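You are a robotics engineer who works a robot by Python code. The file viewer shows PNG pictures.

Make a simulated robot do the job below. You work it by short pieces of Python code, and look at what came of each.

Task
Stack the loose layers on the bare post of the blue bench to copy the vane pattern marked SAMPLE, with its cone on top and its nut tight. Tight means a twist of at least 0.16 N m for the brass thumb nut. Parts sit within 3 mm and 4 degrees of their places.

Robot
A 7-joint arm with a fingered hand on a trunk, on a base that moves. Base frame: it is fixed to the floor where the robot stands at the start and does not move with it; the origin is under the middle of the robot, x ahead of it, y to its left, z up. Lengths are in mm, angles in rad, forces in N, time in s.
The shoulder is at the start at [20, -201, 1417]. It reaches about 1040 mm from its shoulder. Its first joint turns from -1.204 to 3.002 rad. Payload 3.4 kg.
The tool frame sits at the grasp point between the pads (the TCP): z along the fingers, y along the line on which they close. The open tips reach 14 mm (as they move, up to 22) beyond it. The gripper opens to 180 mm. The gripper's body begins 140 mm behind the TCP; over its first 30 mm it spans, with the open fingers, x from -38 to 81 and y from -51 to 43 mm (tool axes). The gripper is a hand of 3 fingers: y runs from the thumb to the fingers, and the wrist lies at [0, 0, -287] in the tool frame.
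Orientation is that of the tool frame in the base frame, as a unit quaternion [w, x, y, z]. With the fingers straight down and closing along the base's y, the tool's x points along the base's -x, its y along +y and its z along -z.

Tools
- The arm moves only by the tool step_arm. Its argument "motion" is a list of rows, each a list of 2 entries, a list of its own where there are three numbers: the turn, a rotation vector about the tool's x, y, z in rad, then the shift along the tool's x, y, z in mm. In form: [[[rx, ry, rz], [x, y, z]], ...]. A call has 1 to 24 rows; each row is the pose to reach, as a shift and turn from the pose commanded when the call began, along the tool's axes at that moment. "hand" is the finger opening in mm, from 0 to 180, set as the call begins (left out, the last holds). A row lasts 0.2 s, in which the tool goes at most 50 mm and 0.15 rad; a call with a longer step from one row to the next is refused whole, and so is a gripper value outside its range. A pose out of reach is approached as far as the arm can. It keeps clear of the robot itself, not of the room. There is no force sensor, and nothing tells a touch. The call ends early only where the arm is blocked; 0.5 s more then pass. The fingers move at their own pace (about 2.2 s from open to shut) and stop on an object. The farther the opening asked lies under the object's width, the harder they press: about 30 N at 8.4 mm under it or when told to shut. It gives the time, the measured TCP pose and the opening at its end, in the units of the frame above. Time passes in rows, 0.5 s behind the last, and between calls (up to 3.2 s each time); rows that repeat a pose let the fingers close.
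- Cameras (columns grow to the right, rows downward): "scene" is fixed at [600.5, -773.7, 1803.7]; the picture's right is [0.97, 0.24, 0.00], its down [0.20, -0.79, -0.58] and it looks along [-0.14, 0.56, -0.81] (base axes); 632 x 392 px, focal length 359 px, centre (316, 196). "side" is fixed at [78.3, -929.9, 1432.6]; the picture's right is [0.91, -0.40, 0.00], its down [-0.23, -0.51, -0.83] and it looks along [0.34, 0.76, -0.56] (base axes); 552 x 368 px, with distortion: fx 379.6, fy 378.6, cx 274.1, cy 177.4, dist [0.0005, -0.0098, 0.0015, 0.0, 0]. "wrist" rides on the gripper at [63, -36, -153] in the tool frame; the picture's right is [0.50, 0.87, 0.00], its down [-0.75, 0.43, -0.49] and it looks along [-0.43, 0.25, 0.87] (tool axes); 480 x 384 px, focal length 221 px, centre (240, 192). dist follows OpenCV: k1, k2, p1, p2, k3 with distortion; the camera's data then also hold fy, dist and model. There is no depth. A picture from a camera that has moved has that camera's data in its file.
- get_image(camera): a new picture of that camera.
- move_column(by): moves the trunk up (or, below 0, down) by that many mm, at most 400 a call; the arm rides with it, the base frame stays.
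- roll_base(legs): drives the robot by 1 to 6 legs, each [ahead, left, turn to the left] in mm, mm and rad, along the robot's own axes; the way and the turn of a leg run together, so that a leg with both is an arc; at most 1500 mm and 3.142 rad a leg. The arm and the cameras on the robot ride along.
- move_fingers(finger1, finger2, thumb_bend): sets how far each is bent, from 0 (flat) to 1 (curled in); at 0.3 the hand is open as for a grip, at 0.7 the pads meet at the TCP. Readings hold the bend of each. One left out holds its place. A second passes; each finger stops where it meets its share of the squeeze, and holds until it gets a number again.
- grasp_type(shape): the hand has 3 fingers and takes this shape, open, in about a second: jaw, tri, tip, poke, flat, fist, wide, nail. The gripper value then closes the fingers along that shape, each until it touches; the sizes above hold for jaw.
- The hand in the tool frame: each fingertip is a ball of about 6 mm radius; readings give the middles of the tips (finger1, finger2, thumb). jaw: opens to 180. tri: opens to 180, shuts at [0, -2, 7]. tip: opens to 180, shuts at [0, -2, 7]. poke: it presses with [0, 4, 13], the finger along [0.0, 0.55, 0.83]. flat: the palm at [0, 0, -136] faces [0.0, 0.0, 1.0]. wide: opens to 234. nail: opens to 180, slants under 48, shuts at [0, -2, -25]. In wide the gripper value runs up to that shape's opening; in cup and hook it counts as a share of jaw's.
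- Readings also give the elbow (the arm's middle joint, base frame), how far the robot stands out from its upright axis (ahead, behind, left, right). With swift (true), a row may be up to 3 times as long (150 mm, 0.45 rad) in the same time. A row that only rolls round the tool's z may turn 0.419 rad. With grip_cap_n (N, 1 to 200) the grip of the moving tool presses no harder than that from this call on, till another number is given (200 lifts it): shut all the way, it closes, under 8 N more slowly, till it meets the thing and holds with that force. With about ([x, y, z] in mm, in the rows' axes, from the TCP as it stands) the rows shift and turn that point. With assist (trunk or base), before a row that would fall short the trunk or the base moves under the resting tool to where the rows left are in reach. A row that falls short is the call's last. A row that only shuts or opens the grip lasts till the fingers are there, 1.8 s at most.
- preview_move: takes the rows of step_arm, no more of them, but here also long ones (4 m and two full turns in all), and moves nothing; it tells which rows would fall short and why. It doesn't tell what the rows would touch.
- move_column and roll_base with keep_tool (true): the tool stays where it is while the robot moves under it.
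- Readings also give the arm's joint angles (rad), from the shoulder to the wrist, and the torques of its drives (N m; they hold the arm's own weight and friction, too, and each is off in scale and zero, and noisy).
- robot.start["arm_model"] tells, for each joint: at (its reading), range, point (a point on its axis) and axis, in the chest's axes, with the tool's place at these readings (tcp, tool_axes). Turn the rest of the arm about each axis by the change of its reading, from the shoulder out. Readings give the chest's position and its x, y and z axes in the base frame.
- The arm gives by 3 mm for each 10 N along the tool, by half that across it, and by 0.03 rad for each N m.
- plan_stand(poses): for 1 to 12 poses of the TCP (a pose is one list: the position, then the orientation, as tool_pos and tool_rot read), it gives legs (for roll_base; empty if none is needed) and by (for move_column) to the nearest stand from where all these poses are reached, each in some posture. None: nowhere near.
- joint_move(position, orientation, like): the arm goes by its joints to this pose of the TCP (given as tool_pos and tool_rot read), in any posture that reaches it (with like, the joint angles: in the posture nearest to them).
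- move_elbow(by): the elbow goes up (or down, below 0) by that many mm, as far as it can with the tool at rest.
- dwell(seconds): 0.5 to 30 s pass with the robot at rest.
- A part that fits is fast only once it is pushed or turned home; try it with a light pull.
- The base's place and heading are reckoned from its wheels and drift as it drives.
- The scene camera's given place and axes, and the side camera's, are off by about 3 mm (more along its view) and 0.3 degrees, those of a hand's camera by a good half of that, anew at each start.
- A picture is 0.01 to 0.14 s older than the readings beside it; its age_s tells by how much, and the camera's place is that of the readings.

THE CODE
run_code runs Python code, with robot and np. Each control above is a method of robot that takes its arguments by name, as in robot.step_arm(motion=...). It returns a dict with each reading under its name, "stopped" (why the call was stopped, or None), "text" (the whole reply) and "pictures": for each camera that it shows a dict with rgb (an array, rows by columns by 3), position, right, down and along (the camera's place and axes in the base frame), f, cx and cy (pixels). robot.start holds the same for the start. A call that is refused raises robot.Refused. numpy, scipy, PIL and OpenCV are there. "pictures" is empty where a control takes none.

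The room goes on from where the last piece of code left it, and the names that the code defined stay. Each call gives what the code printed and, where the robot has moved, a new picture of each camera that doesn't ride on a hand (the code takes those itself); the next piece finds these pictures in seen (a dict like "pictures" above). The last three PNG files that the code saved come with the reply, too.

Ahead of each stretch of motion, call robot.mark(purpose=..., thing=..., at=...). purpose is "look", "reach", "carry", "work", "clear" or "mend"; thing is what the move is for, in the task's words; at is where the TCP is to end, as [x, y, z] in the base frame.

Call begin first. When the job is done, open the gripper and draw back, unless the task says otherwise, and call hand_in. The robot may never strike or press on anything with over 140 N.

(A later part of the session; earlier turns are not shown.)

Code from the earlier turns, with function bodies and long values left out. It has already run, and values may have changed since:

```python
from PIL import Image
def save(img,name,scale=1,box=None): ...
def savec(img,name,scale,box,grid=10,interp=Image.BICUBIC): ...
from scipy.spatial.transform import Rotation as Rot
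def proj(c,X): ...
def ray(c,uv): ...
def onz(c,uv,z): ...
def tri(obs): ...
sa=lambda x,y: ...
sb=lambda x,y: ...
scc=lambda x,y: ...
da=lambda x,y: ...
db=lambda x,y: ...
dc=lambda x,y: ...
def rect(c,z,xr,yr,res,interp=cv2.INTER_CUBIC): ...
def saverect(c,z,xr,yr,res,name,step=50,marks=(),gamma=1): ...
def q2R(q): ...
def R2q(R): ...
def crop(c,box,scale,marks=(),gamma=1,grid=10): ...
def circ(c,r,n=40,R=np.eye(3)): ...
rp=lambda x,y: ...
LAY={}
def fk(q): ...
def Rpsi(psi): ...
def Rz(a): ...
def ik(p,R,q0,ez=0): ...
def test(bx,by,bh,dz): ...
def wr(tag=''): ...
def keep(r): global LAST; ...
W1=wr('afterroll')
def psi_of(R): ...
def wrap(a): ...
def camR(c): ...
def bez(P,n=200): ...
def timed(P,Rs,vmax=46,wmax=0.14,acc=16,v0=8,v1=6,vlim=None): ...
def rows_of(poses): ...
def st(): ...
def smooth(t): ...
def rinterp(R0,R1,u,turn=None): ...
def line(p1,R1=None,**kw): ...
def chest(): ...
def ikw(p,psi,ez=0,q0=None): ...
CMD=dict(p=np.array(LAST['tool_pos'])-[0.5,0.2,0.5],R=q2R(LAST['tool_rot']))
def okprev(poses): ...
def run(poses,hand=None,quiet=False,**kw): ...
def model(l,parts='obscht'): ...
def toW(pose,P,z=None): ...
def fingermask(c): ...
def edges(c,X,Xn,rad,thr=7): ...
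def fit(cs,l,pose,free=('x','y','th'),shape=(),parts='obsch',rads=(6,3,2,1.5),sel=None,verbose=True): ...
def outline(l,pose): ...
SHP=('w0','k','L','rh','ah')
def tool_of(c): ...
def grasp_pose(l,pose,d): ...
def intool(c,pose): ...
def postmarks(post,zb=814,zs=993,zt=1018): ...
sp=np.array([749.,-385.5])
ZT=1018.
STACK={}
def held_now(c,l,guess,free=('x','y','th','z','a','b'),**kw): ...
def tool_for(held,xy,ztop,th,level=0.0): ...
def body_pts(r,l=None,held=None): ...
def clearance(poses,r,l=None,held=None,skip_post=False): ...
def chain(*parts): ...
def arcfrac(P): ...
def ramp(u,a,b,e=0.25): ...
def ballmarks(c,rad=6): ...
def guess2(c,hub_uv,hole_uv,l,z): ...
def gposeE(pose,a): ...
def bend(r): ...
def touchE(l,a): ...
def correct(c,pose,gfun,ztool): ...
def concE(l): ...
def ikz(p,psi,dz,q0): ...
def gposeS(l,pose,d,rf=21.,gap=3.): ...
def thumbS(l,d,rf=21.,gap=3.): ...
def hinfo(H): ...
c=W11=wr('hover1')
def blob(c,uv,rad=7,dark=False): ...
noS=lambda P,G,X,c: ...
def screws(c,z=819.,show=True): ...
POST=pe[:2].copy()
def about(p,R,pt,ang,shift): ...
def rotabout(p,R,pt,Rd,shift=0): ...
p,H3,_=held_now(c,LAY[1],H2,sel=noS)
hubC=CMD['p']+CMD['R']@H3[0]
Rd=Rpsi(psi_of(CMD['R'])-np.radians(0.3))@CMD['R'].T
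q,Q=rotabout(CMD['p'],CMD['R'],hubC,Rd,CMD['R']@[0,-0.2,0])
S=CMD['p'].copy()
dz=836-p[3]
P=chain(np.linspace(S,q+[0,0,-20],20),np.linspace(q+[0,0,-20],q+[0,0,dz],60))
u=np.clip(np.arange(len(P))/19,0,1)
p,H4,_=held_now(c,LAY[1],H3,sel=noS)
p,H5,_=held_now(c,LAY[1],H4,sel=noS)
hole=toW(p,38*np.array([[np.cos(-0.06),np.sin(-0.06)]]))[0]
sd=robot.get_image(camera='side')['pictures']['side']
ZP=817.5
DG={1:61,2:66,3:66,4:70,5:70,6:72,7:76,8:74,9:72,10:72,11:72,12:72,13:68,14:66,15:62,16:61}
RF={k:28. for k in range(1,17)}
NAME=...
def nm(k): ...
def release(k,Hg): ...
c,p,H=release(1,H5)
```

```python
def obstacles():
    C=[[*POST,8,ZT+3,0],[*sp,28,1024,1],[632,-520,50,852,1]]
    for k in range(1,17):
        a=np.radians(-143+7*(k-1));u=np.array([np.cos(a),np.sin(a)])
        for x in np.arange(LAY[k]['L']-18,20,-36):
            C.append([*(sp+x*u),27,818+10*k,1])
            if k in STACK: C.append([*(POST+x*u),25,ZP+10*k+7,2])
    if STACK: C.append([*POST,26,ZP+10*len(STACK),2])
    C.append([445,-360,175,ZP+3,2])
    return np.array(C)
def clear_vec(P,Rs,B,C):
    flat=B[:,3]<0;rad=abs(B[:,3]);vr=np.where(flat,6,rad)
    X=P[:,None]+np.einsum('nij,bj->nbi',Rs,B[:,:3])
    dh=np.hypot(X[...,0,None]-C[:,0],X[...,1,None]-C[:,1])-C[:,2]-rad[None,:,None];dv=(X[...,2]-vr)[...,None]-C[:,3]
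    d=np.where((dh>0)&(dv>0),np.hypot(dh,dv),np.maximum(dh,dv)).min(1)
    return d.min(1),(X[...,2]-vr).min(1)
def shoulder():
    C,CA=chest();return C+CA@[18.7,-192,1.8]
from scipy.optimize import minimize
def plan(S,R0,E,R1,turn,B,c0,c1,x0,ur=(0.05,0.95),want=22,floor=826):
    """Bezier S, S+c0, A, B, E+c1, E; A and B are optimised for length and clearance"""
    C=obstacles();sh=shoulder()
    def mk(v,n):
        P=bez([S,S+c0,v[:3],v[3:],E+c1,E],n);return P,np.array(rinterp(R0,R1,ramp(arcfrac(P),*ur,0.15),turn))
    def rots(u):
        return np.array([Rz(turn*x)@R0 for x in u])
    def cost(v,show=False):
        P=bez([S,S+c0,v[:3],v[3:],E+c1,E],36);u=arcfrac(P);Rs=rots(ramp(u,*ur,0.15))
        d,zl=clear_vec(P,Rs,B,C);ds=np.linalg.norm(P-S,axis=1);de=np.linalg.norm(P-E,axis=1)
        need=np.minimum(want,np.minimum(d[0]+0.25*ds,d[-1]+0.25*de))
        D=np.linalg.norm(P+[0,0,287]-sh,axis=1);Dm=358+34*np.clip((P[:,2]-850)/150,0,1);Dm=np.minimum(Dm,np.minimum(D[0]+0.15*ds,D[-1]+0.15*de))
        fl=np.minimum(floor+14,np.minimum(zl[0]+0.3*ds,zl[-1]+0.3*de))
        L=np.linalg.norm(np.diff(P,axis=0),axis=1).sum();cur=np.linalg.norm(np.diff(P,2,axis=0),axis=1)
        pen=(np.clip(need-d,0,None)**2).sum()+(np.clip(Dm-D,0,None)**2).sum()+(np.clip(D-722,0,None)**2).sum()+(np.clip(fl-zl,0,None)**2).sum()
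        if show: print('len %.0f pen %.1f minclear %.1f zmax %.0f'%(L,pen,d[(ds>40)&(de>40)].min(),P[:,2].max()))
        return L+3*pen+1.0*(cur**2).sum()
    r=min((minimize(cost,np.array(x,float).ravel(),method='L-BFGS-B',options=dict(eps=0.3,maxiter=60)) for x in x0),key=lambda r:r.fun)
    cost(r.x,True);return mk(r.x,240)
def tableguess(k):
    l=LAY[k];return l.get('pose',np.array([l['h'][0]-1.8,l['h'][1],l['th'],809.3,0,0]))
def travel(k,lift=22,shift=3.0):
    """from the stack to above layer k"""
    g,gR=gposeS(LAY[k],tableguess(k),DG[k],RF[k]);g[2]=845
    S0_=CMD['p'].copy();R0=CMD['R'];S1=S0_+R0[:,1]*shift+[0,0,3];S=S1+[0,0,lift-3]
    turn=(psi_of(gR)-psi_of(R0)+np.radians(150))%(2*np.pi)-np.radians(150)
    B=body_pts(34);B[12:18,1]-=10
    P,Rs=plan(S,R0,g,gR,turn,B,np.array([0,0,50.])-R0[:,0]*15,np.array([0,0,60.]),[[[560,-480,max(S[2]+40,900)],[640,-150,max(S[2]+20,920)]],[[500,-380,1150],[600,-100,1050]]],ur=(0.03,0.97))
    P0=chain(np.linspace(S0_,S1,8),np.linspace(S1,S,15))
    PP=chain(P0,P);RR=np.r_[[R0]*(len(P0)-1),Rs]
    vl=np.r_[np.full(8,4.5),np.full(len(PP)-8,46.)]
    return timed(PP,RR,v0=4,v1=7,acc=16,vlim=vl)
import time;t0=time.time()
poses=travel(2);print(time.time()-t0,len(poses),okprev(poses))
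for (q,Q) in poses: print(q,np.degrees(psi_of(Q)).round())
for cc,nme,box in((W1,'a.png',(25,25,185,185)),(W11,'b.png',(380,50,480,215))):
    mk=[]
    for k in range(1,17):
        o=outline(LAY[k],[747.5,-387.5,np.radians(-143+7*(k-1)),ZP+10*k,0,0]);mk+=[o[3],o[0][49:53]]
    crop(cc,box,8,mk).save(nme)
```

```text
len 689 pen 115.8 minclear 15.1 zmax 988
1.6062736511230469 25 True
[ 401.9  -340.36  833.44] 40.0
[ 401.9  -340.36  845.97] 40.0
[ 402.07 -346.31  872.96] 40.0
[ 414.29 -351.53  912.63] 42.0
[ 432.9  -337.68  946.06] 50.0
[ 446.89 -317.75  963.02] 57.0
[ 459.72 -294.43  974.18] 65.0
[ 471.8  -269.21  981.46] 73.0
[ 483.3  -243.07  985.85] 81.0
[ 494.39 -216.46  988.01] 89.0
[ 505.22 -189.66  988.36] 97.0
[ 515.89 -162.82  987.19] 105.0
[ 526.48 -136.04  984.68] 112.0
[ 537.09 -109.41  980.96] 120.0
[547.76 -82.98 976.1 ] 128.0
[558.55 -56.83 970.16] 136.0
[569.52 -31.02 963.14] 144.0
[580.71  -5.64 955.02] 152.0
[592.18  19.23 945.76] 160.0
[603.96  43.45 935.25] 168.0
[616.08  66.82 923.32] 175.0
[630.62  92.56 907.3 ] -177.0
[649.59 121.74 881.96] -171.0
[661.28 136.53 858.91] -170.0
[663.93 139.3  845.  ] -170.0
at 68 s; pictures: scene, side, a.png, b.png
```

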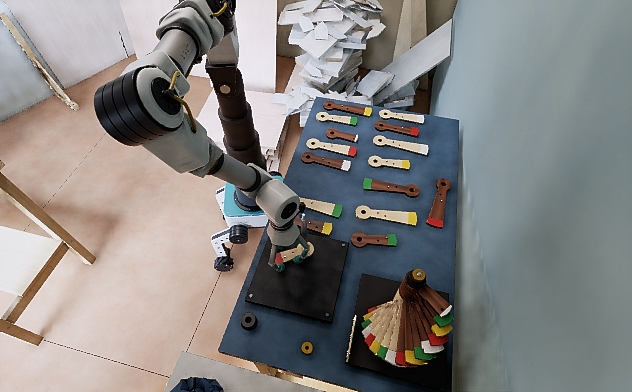

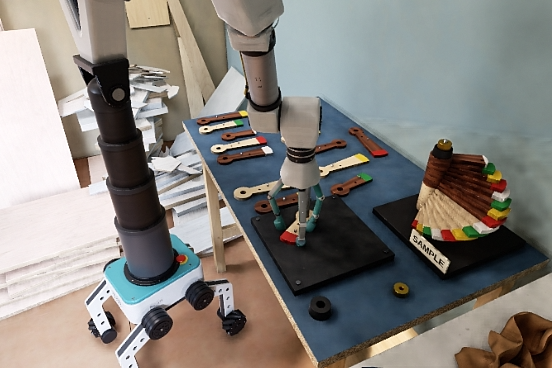

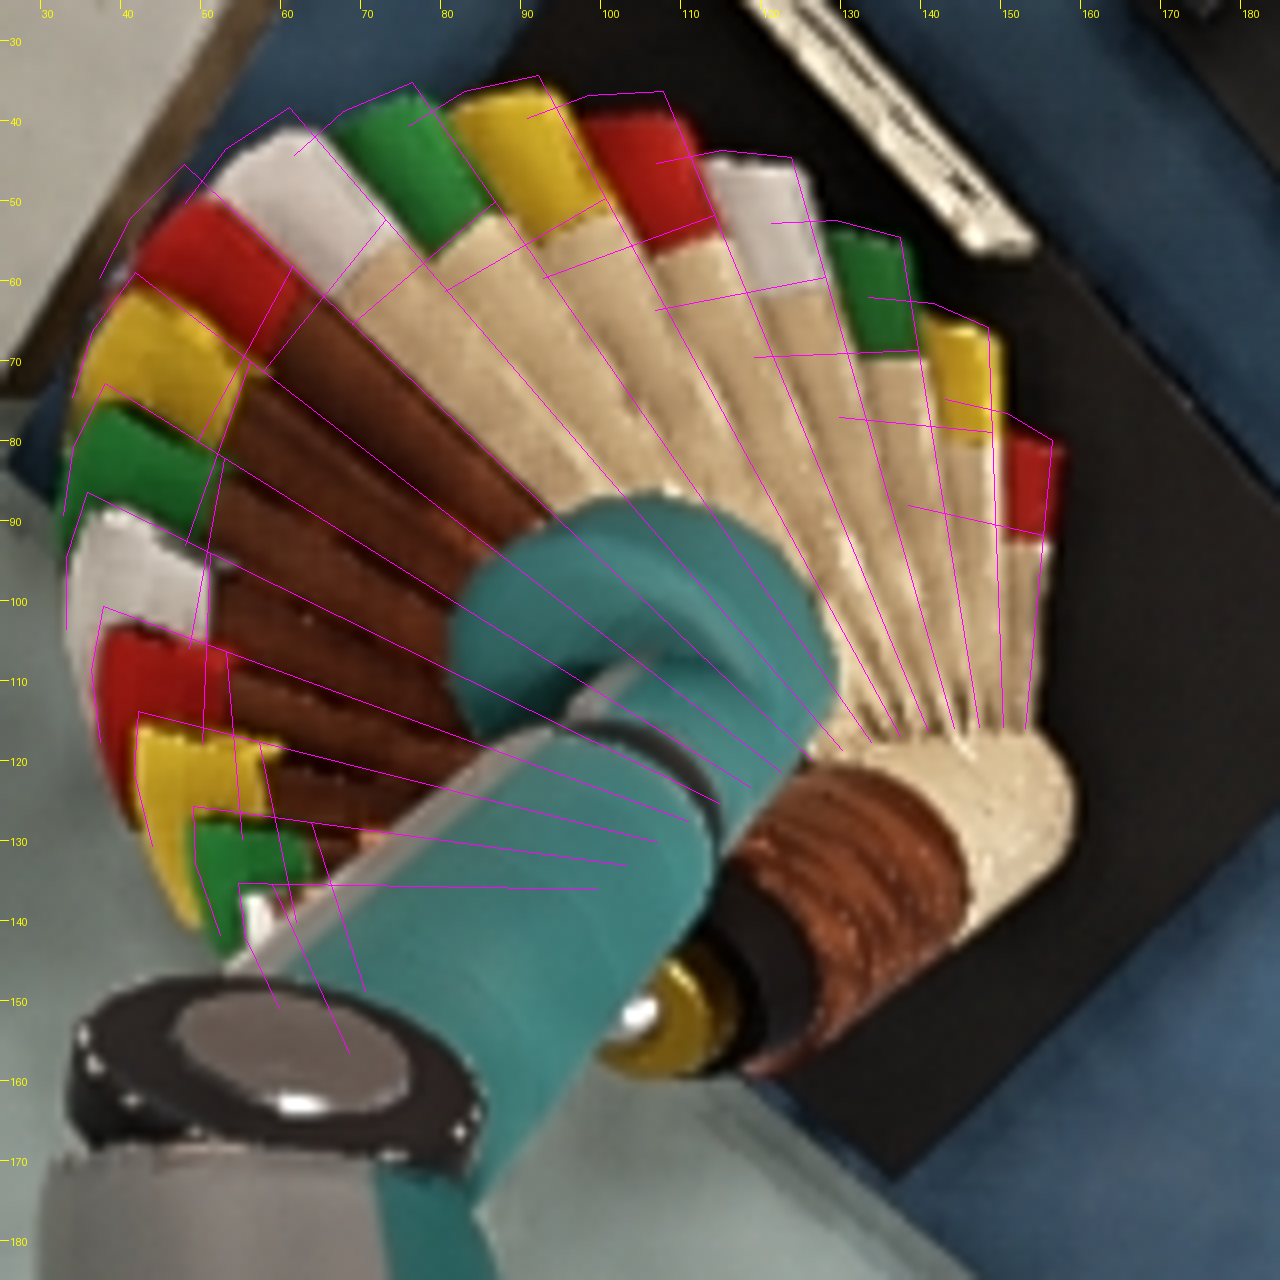

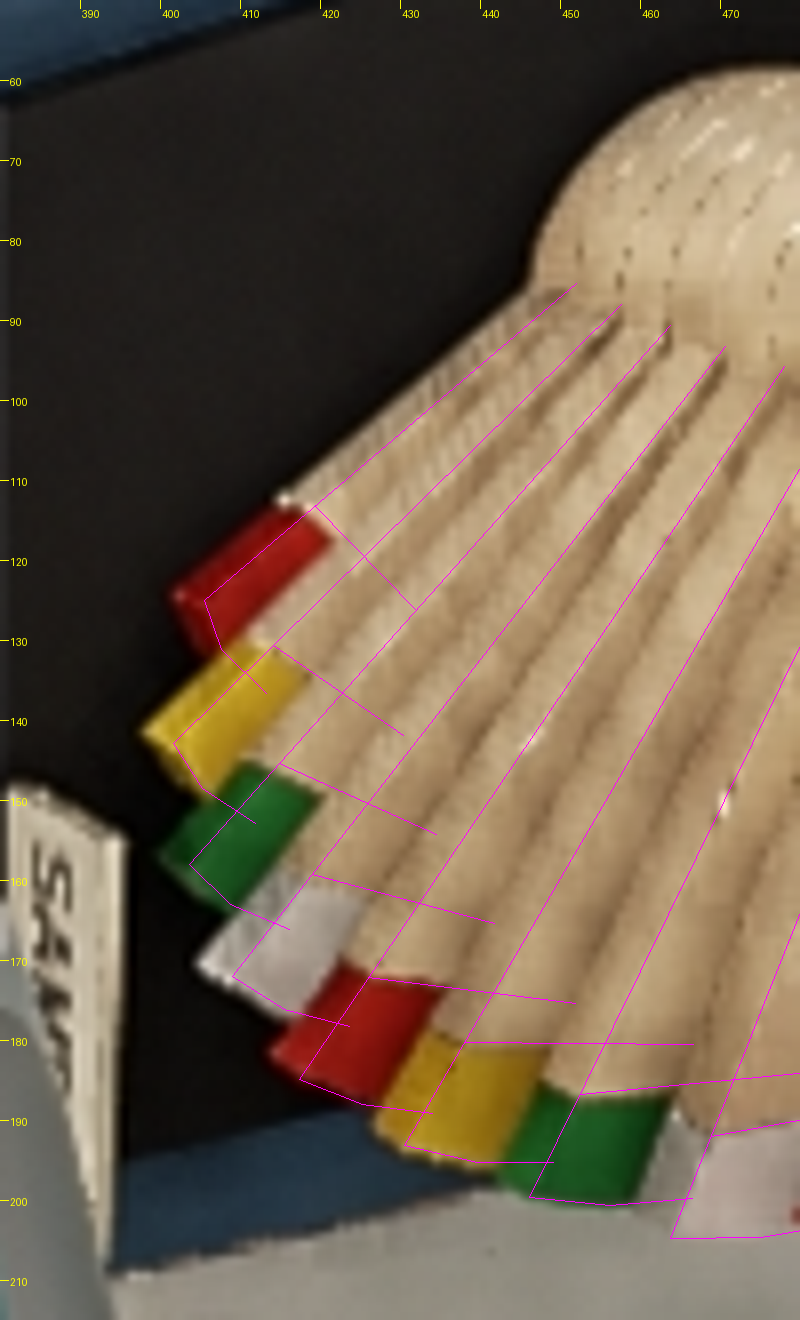

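```python
_bp=body_pts
def body_pts(r,l=None,held=None):
    B=_bp(r,l,held)
    return np.r_[B,[[0,0,-8,22],[0,0,-28,34],[0,0,-50,40],[0,0,-80,40],[0,0,-110,40],[0,0,-135,40]]]
poses=travel(2);print(len(poses),okprev(poses))
C=obstacles();d,_=clear_vec(np.array([q for q,Q in poses]),np.array([Q for q,Q in poses]),body_pts(34),C)
for (q,Q),x in zip(poses,d): print(q,np.degrees(psi_of(Q)).round(),x.round())
```

```text
len 774 pen 14.3 minclear 20.4 zmax 1013
25 True
[ 401.9  -340.36  833.56] 40.0 -15.0
[ 401.9  -340.36  846.75] 40.0 -2.0
[ 402.07 -346.07  875.18] 40.0 5.0
[ 412.77 -357.01  915.87] 42.0 21.0
[ 433.08 -365.35  955.29] 48.0 23.0
[ 455.51 -366.82  981.88] 56.0 24.0
[ 481.78 -361.04 1000.85] 64.0 27.0
[ 509.66 -346.8  1011.  ] 72.0 26.0
[ 535.25 -326.08 1013.05] 81.0 33.0
[ 557.24 -301.62 1009.8 ] 89.0 47.0
[ 575.92 -275.07 1003.46] 97.0 66.0
[ 591.84 -247.23  995.33] 105.0 81.0
[ 605.5  -218.53  986.12] 113.0 101.0
[ 617.25 -189.2   976.27] 121.0 123.0
[ 627.35 -159.39  966.05] 129.0 143.0
[ 636.01 -129.2   955.62] 137.0 147.0
[643.37 -98.7  945.09] 145.0 157.0
[649.54 -67.95 934.51] 153.0 173.0
[654.61 -37.01 923.91] 161.0 191.0
[658.64  -5.93 913.28] 169.0 211.0
[661.67  25.25 902.53] 177.0 235.0
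[664.04  63.44 888.92] -175.0 266.0
[664.9  104.65 872.45] -171.0 299.0
[664.34 131.52 857.25] -170.0 317.0
[663.93 139.3  845.  ] -170.0 320.0
at 68 s; pictures: scene, side
```

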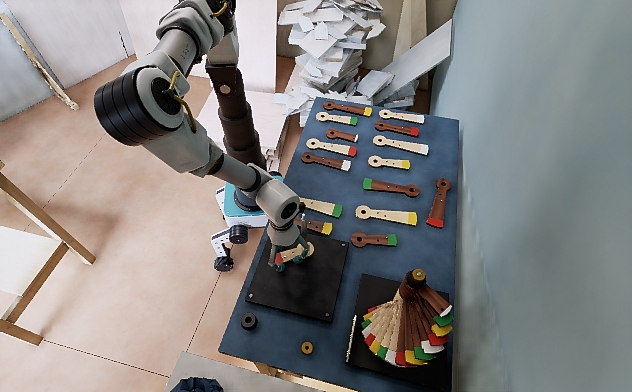

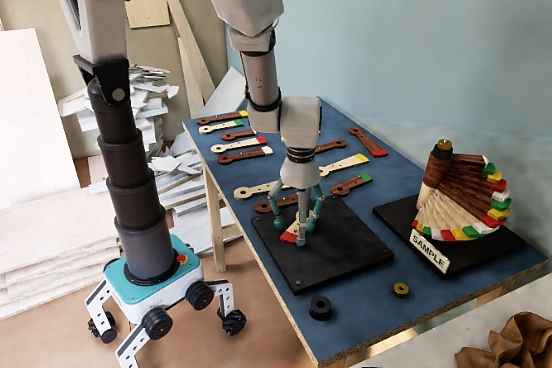

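```python
def fl(v): return [float(x) for x in v]
def pre(k,poses=None):
    if poses is None: poses=travel(k)
    robot.mark(purpose='reach',thing=nm(k),at=fl([*poses[-1][0][:2],815.5]))
    run(poses);print('elbow',LAST['elbow'])
    return look_pre(k)
def look_pre(k):
    c=wr('pre%d'%k);p,_=fit(c,LAY[k],tableguess(k),('x','y','th','z'),rads=(8,5,3,2,1.5))
    p,l=fit(c,LAY[k],p,('x','y','th','z'),shape=SHP,rads=(3,2,1.5))
    ok=abs(l['L']-LAY[k]['L'])<4 and abs(l['rh']-LAY[k]['rh'])<3 and abs(l['w0']-12.1)<0.7 and abs(p[3]-809.3)<3
    print('pre ok',ok,hinfo(intool(c,p)),tool_of(c)[0]-CMD['p'])
    if ok: LAY[k]=l;LAY[k]['pose']=p
    crop(c,(110,20,370,290),5,outline(LAY[k],p)).save('a.png')
    return c,p,ok
c,p,ok=pre(2,poses)
```

```text
t 75.1 pos [663.4 142.  843.7] err [-0.53  2.7  -1.3 ] psi -170.71 roterr(deg) [-0.23 -0.02 -0.25] w 46.1
   tips [[28.1, 16.5, 6.6], [-26.6, 15.1, 6.7], [-0.1, -39.2, 7.1]] q [0.819, 0.634, -1.14, 1.649, 0.979, -1.555, -0.517] tq [20.07, 5.18, 8.57, 4.49, -0.93, -0.01, 0.02]
elbow [449.4, -155.1, 1157.0]
fit xy [599.35 123.25] th 5.89 z 807.24 tilt [0. 0.] n 168 inl 0.98 bias 0.05 {} {'h': 0.12, 'c': 0.01, 'b': 0.2, 's': -0.05, 'o': -0.01, 'S': -0.08}
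fit xy [599.44 123.15] th 5.88 z 808.07 tilt [0. 0.] n 167 inl 0.99 bias -0.08 {'w0': 12.118, 'k': 0.078, 'L': 123.445, 'rh': 65.844, 'ah': -3.353} {'h': -0.03, 'c': -0.03, 'b': 0.02, 's': 0.02, 'o': -0.0, 'S': -0.01}
pre ok True hub [66.34 -7.57 34.56] yaw 3.60 pitch(hub low+) 0.04 roll -0.13 [-0.29  2.31 -2.43]
at 75 s; pictures: scene, side, a.png
```

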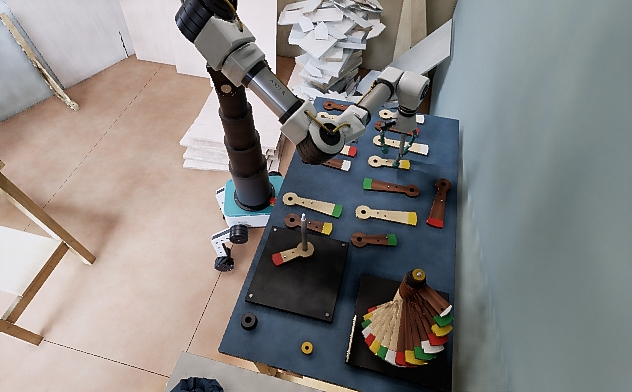

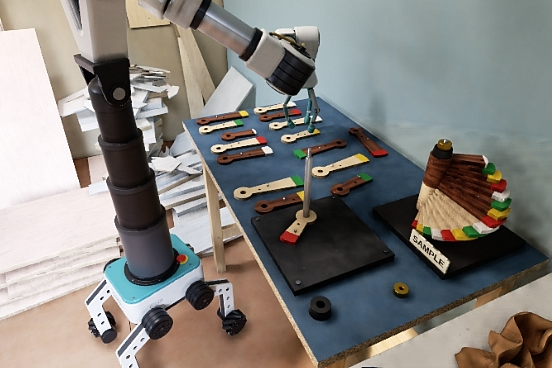

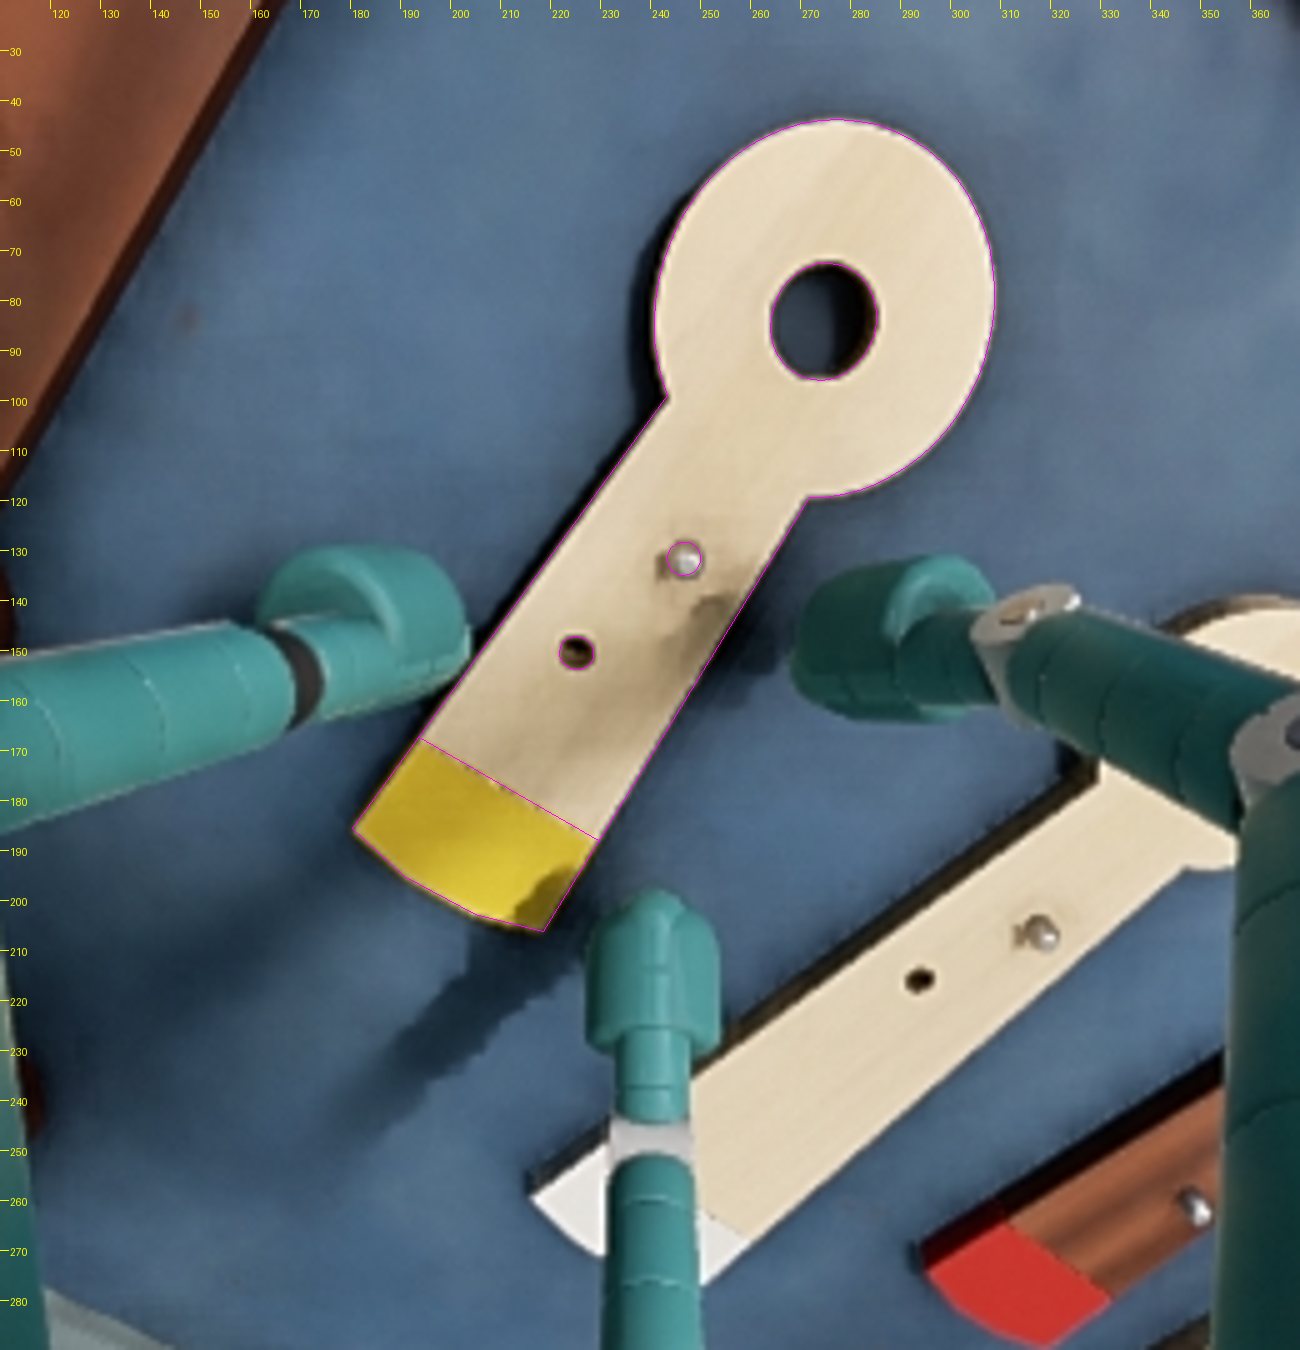

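```python
def tipsin(H):
    return [np.round(H[1].T@(np.array(f)-H[0]),1).tolist() for f in LAST['fingertips']]
def grasp(k,c,p,zt=6.0):
    l=LAY[k];f=np.array(LAST['fingertips']);yf=f[:2,1].mean();w=2*(l['w0']+l['k']*DG[k]);free=yf-f[2,1]-12-w
    gap=min(3.3,free/2);print('free',free);assert free>5
    q,Q=correct(c,p,lambda p:gposeS(l,p,DG[k],2*yf,gap),zt)
    S=CMD['p'];P=bez([S,[q[0],q[1],S[2]-8],[q[0],q[1],q[2]+8],q],60)
    run(timed(P,rinterp(CMD['R'],Q,smooth(np.linspace(0,1.8,60))),vmax=12,acc=5,v0=7,v1=2.5),quiet=True)
    c=wr('low%d'%k);p,_=fit(c,l,p,('x','y','th','z'));H=intool(c,p);print('low',hinfo(H),tipsin(H))
    want=np.array([DG[k],yf-6-gap-l['w0'],6.8])
    if np.linalg.norm(H[0]-want)>3.2 or H[0][2]>8.2:
        crop(c,(110,20,370,290),5,outline(l,p)).save('a.png');raise RuntimeError('layer not where wanted %s'%want)
    keep(robot.move_fingers(thumb_bend=bend(w+7.6-(yf+0.8)-7)));st()
    c=wr('grip%d'%k);p,H,_=held_now(c,l,(H[0]+[0,gap+2.5,0],H[1]),rads=(7,4,3,2,1.5));print('grip',hinfo(H),tipsin(H))
    crop(c,(110,20,370,290),4,outline(l,p)).save('a.png')
    return H
def flat_roll(H,roll=-0.6):
    R=H[1];x=R[:,0];z=np.array([0,0,-1.]);y=np.cross(z,x);y/=np.linalg.norm(y);z=np.cross(x,y)
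    return H[0],np.stack([x,y,z],1)@Rot.from_rotvec([np.radians(-roll),0,0]).as_matrix()
def thtarget(k):
    nom=np.radians(-143+7*(k-1));prev=STACK[k-1][2]+np.radians(7)
    return prev+np.clip(nom-prev,-0.003,0.003)
def carry_plan(k,H):
    hp,hR=tool_for(H,POST,ZT+21,thtarget(k));S0_=CMD['p'].copy();R0=CMD['R'];S=S0_+[0,0,16]
    turn=-((psi_of(R0)-psi_of(hR)+np.radians(150))%(2*np.pi)-np.radians(150))
    P,Rs=plan(S,R0,hp,hR,turn,body_pts(32,LAY[k],H),np.array([0,0,70.]),np.array([0,0,35.]),[[[max(S[0],580),S[1]-30,950],[540,-300,1120]],[[600,0,1000],[480,-380,1100]]],ur=(0.04,0.96),want=20,floor=815)
    P0=np.linspace(S0_,S,12);PP=chain(P0,P);RR=np.r_[[R0]*11,Rs]
    return timed(PP,RR,v0=4,v1=6,acc=12)
HELD=grasp(2,c,p)
poses=carry_plan(2,HELD);print(len(poses),okprev(poses))
d,_=clear_vec(np.array([q for q,Q in poses]),np.array([Q for q,Q in poses]),body_pts(32,LAY[2],HELD),obstacles())
for (q,Q),x in zip(poses,d): print(q,np.degrees(psi_of(Q)).round(),x.round())
```

```text
free 8.531089105774491
fit xy [599.8  121.87] th 5.84 z 808.82 tilt [0. 0.] n 166 inl 0.99 bias -0.17 {} {'h': 0.01, 'c': 0.13, 'b': 0.09, 's': 0.01, 'o': -0.02, 'S': -0.02}
low hub [66.04 -4.48  6.5 ] yaw 4.40 pitch(hub low+) 0.25 roll -0.01 [[36.2, 23.8, -0.3], [90.9, 26.6, -0.6], [68.6, -29.5, -0.9]]
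t 78.7 pos [664.  138.  815.5] err [ 0.35 -0.18 -1.  ] psi -169.79 roterr(deg) [-0.03  0.34 -0.16] w 34.7
   tips [[28.6, 16.0, 7.8], [-26.0, 17.9, 8.3], [-0.3, -24.1, 7.7]] q [0.794, 0.618, -1.157, 1.593, 0.956, -1.501, -0.553] tq [20.04, 5.89, 8.03, 3.75, -0.77, -0.26, -0.07]
fit xy [599.11 126.04] th 7.55 z 808.86 tilt [ 0.19 -0.02] n 142 inl 0.99 bias -0.18 {} {'h': -0.08, 'c': 0.02, 'b': 0.0, 's': -0.0, 'o': -0.03, 'S': 0.0}
grip hub [66.04 -0.31  6.27] yaw 2.67 pitch(hub low+) 0.25 roll -0.18 [[36.6, 18.0, -1.7], [91.1, 22.5, -2.5], [67.4, -20.7, -1.7]]
len 629 pen 0.0 minclear 19.9 zmax 1066
24 True
[663.65 138.18 826.24] -170.0 309.0
[662.07 134.89 846.95] -170.0 305.0
[653.39 115.87 872.09] -170.0 287.0
[640.19  85.23 897.15] -177.0 265.0
[630.52  61.96 913.03] 175.0 254.0
[621.71  40.44 926.58] 168.0 239.0
[612.84  18.63 939.6 ] 160.0 224.0
[603.88  -3.39 952.21] 152.0 212.0
[594.77 -25.56 964.45] 144.0 201.0
[585.47 -47.84 976.35] 136.0 188.0
[575.91 -70.19 987.88] 128.0 179.0
[566.03 -92.61 999.03] 120.0 171.0
[ 555.75 -115.05 1009.73] 112.0 153.0
[ 544.99 -137.51 1019.92] 105.0 124.0
[ 533.67 -159.96 1029.52] 97.0 96.0
[ 521.69 -182.36 1038.4 ] 89.0 68.0
[ 508.97 -204.68 1046.42] 81.0 41.0
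[ 495.41 -226.84 1053.41] 73.0 20.0
[ 480.93 -248.79 1059.13] 65.0 21.0
[ 465.31 -270.56 1063.32] 57.0 25.0
[ 442.85 -298.72 1065.65] 50.0 28.0
[ 419.49 -324.31 1062.56] 46.0 24.0
[ 403.83 -339.32 1054.53] 46.0 16.0
[ 399.01 -343.48 1045.27] 46.0 7.0
at 79 s; pictures: scene, side, a.png
```

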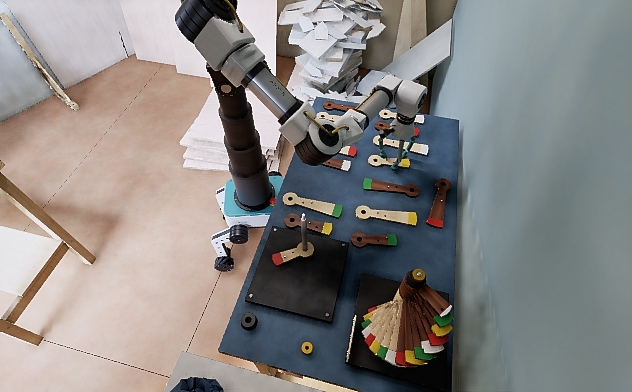

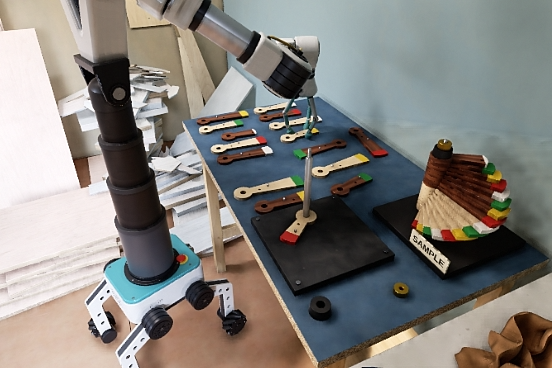

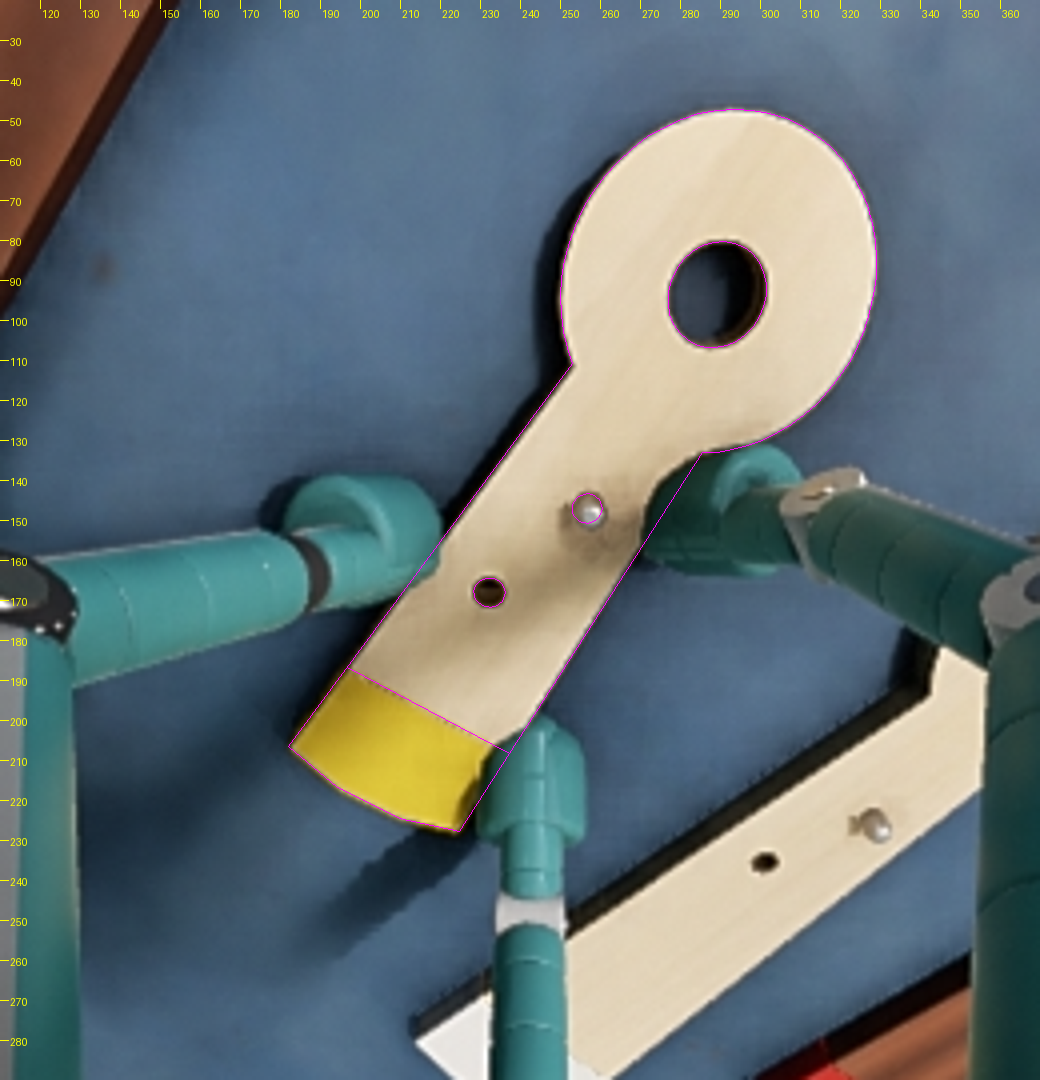

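```python
def postguess(c):
    s=screws(c);e=[]
    if 's1' in s: e.append(s['s1']+OFF['s1'])
    if 's2' in s: e.append(s['s2']+OFF['s2'])
    print('post by screws',e)
    return np.mean(e,0) if e else POST
OFF=dict(s1=np.array([110.5,-44.8]),s2=np.array([-110.0,-43.8]))
def borepic(c,p,pe,name='b.png'):
    u=proj(c,[p[0],p[1],p[3]]).astype(int);box=(u[0]-22,u[1]-22,u[0]+22,u[1]+22)
    a=crop(c,box,17,[],gamma=0.5,grid=5);b=crop(c,box,17,[circ([*pe,ZT],3.5),circ([*pe,988],7.6)],gamma=0.5,grid=5)
    im=Image.new('RGB',(a.width*2,a.height));im.paste(a,(0,0));im.paste(b,(a.width,0));im.save(name)
def carry(k,H,poses,check=True):
    robot.mark(purpose='carry',thing=nm(k),at=fl([*poses[-1][0][:2],ZP+10*k+6.5]))
    if check:
        run(poses[:2],quiet=True)
        c=wr('lift%d'%k);p,H2,_=held_now(c,LAY[k],H);print('lift',hinfo(H2))
        assert np.linalg.norm(H2[0]-H[0])<3
        poses=poses[2:];H=H2
    run(poses);print('elbow',LAST['elbow'])
    return hoverlook(k,H)
def hoverlook(k,H):
    c=wr('hover%d'%k);p,H2,_=held_now(c,LAY[k],H,sel=noS);print('hover',hinfo(H2),tool_of(c)[0]-CMD['p'])
    pe=postguess(c);print('hub->post',pe-p[:2]);borepic(c,p,pe);save(c['rgb'],'a.png',2)
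    return c,p,H2,pe
c,p,H,pe=carry(2,HELD,poses)
```

```text
fit xy [598.16 120.58] th 8.19 z 837.62 tilt [-0.75 -0.42] n 142 inl 0.96 bias -0.21 {} {'h': -0.12, 'c': -0.01, 'b': -0.01, 's': 0.04, 'o': -0.03, 'S': 0.08}
lift hub [66.24 -1.66  7.22] yaw 2.12 pitch(hub low+) 0.70 roll 0.78
t 84.6 pos [ 397.7 -344.9 1044.3] err [-1.31 -1.42 -0.97] psi 46.16 roterr(deg) [-0.35  0.23 -0.1 ] w 34.1
   tips [[28.6, 16.0, 7.8], [-26.0, 17.9, 8.3], [0.2, -25.8, 7.9]] q [0.66, 2.33, -1.293, 2.429, 1.644, -0.852, 1.258] tq [-1.37, 14.81, 6.55, -1.89, -0.57, 0.08, -0.03]
elbow [113.4, -375.4, 1568.9]
fit xy [ 441.69 -296.37] th -135.97 z 1037.60 tilt [ 0.67 -1.24] n 116 inl 0.91 bias -0.25 {} {'h': -0.11, 'c': 0.02, 'b': 0.07, 'o': 0.04, 's': -0.06}
hover hub [66.03 -1.8   7.52] yaw 2.14 pitch(hub low+) 0.80 roll -0.43 [-1.72 -1.7   0.38]
screws {'s1': array([ 333.92, -250.5 ]), 's2': array([ 555.  , -251.45])}
post by screws [array([ 444.42, -295.3 ]), array([ 445.  , -295.25])]
hub->post [3.01 1.09]
at 85 s; pictures: scene, side, b.png, a.png
```

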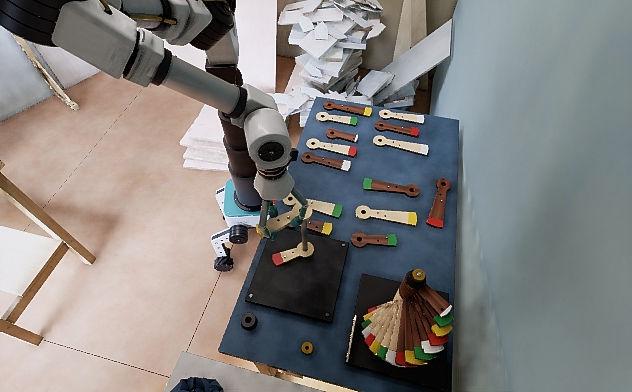

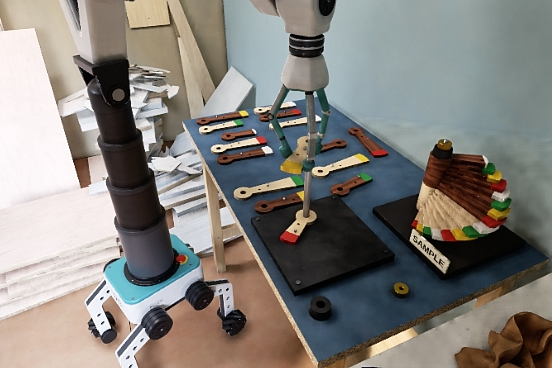

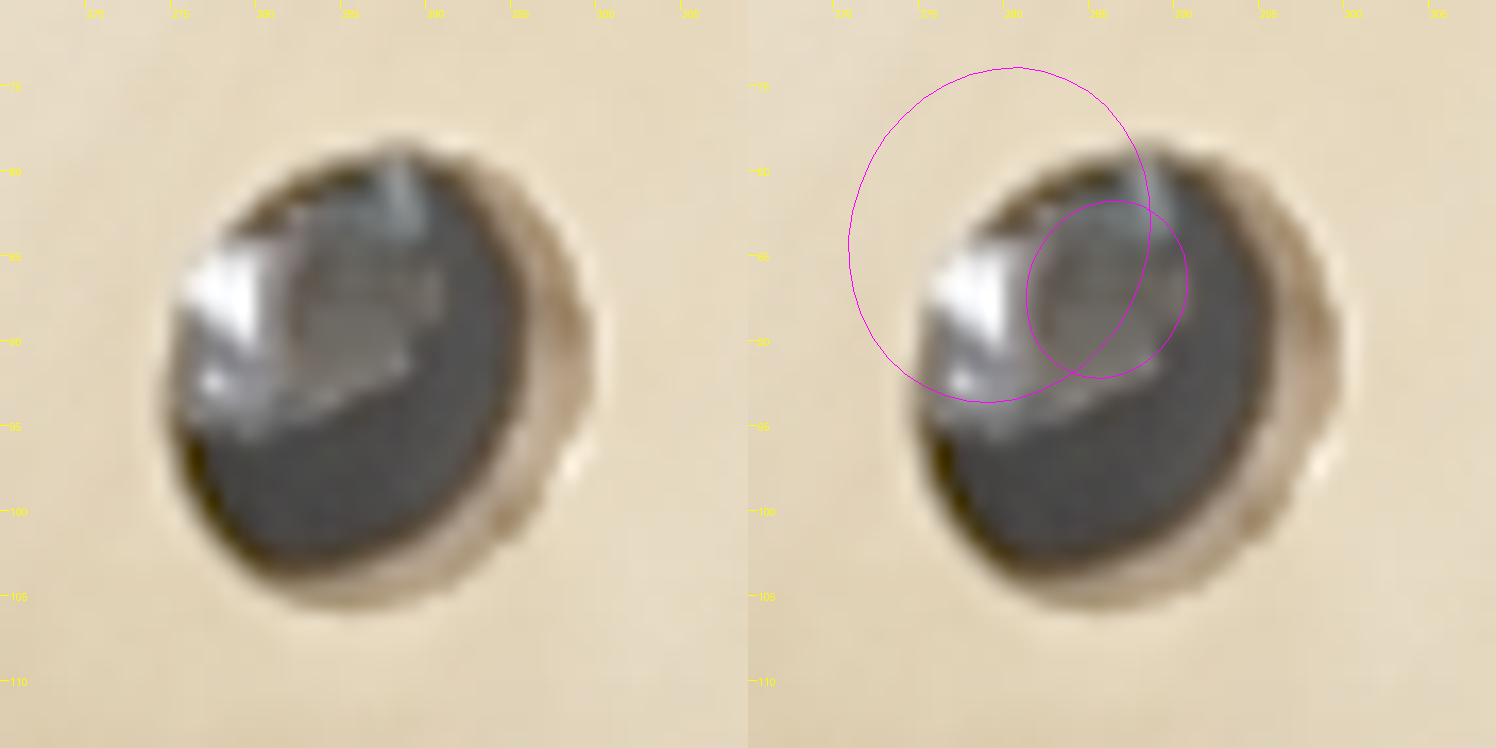

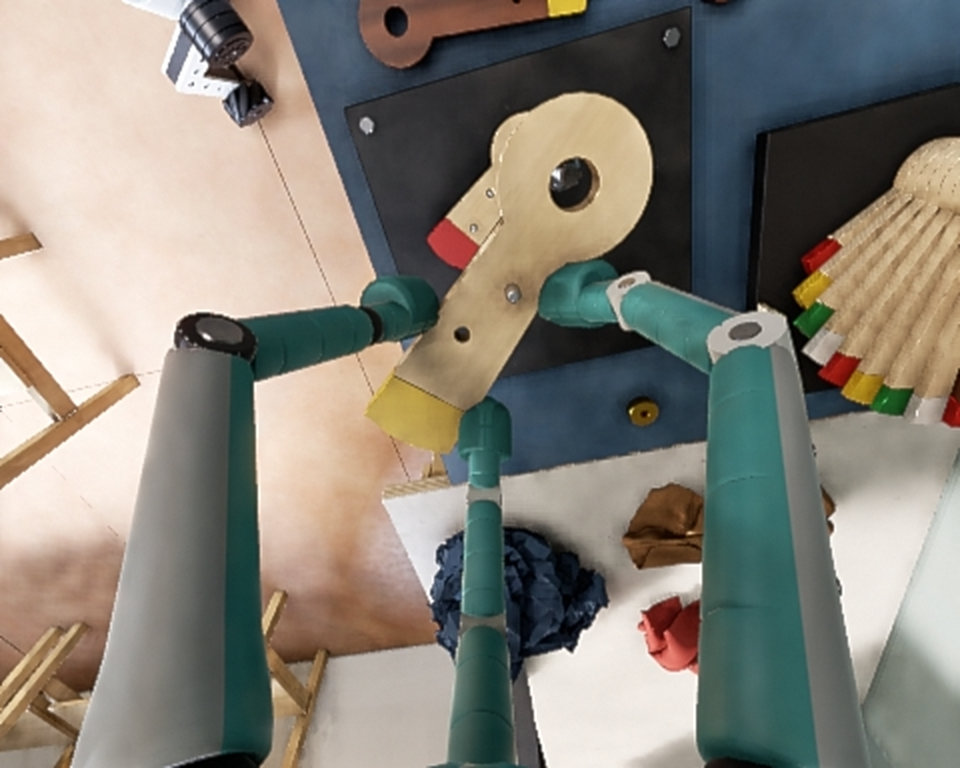

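```python
def adjust(p,H,pe,th,dz,zc=8.,gain=1.0,**kw):
    """shift the hub to pe and turn to th within the first zc mm of a descent by dz"""
    hubC=CMD['p']+CMD['R']@H[0];a=wrap(th-p[2]);print('adjust',gain*(pe-p[:2]),np.degrees(a).round(2),round(dz,1))
    q,Q=about(CMD['p'],CMD['R'],hubC,a,np.r_[gain*(pe-p[:2]),0]);S=CMD['p'].copy()
    zc=min(zc,-dz*0.9);z=np.r_[np.linspace(0,zc,20),np.linspace(zc,-dz,80)[1:]];u=np.clip(z/zc,0,1)
    P=S+u[:,None]*(q-S)-z[:,None]*np.array([0,0,1.]);kw=dict(dict(vmax=10,wmax=0.04,acc=4,v0=4,v1=3),**kw)
    vl=kw.pop('vfun',None)
    return timed(P,rinterp(CMD['R'],Q,u),vlim=None if vl is None else vl(p[3]-z),**kw)
def thread(k,c,p,H,pe):
    run(adjust(p,H,pe,thtarget(k),1009-p[3],zc=7),quiet=True)
    c=wr('flush%d'%k);p,H2,_=held_now(c,LAY[k],H,sel=noS);print('flush',hinfo(H2),tool_of(c)[0]-CMD['p'])
    pe=postguess(c);print('hub->post',pe-p[:2]);borepic(c,p,pe)
    return c,p,H2,pe
c,p,H,pe=thread(2,c,p,H,pe)
```

```text
adjust [3.01 1.09] -0.45 -28.6
fit xy [ 446.58 -293.5 ] th -136.25 z 1009.36 tilt [ 0.37 -0.78] n 115 inl 0.86 bias -0.34 {} {'h': -0.25, 'c': -0.0, 'b': 0.12, 'o': 0.02, 's': -0.06}
flush hub [65.95 -1.87  7.1 ] yaw 1.99 pitch(hub low+) 0.42 roll -0.38 [0.29 0.02 0.22]
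screws {'s1': array([ 333.56, -250.82]), 's2': array([ 555. , -251.7])}
post by screws [array([ 444.06, -295.62]), array([ 445. , -295.5])]
hub->post [-2.04 -2.06]
at 87 s; pictures: scene, side, b.png
```

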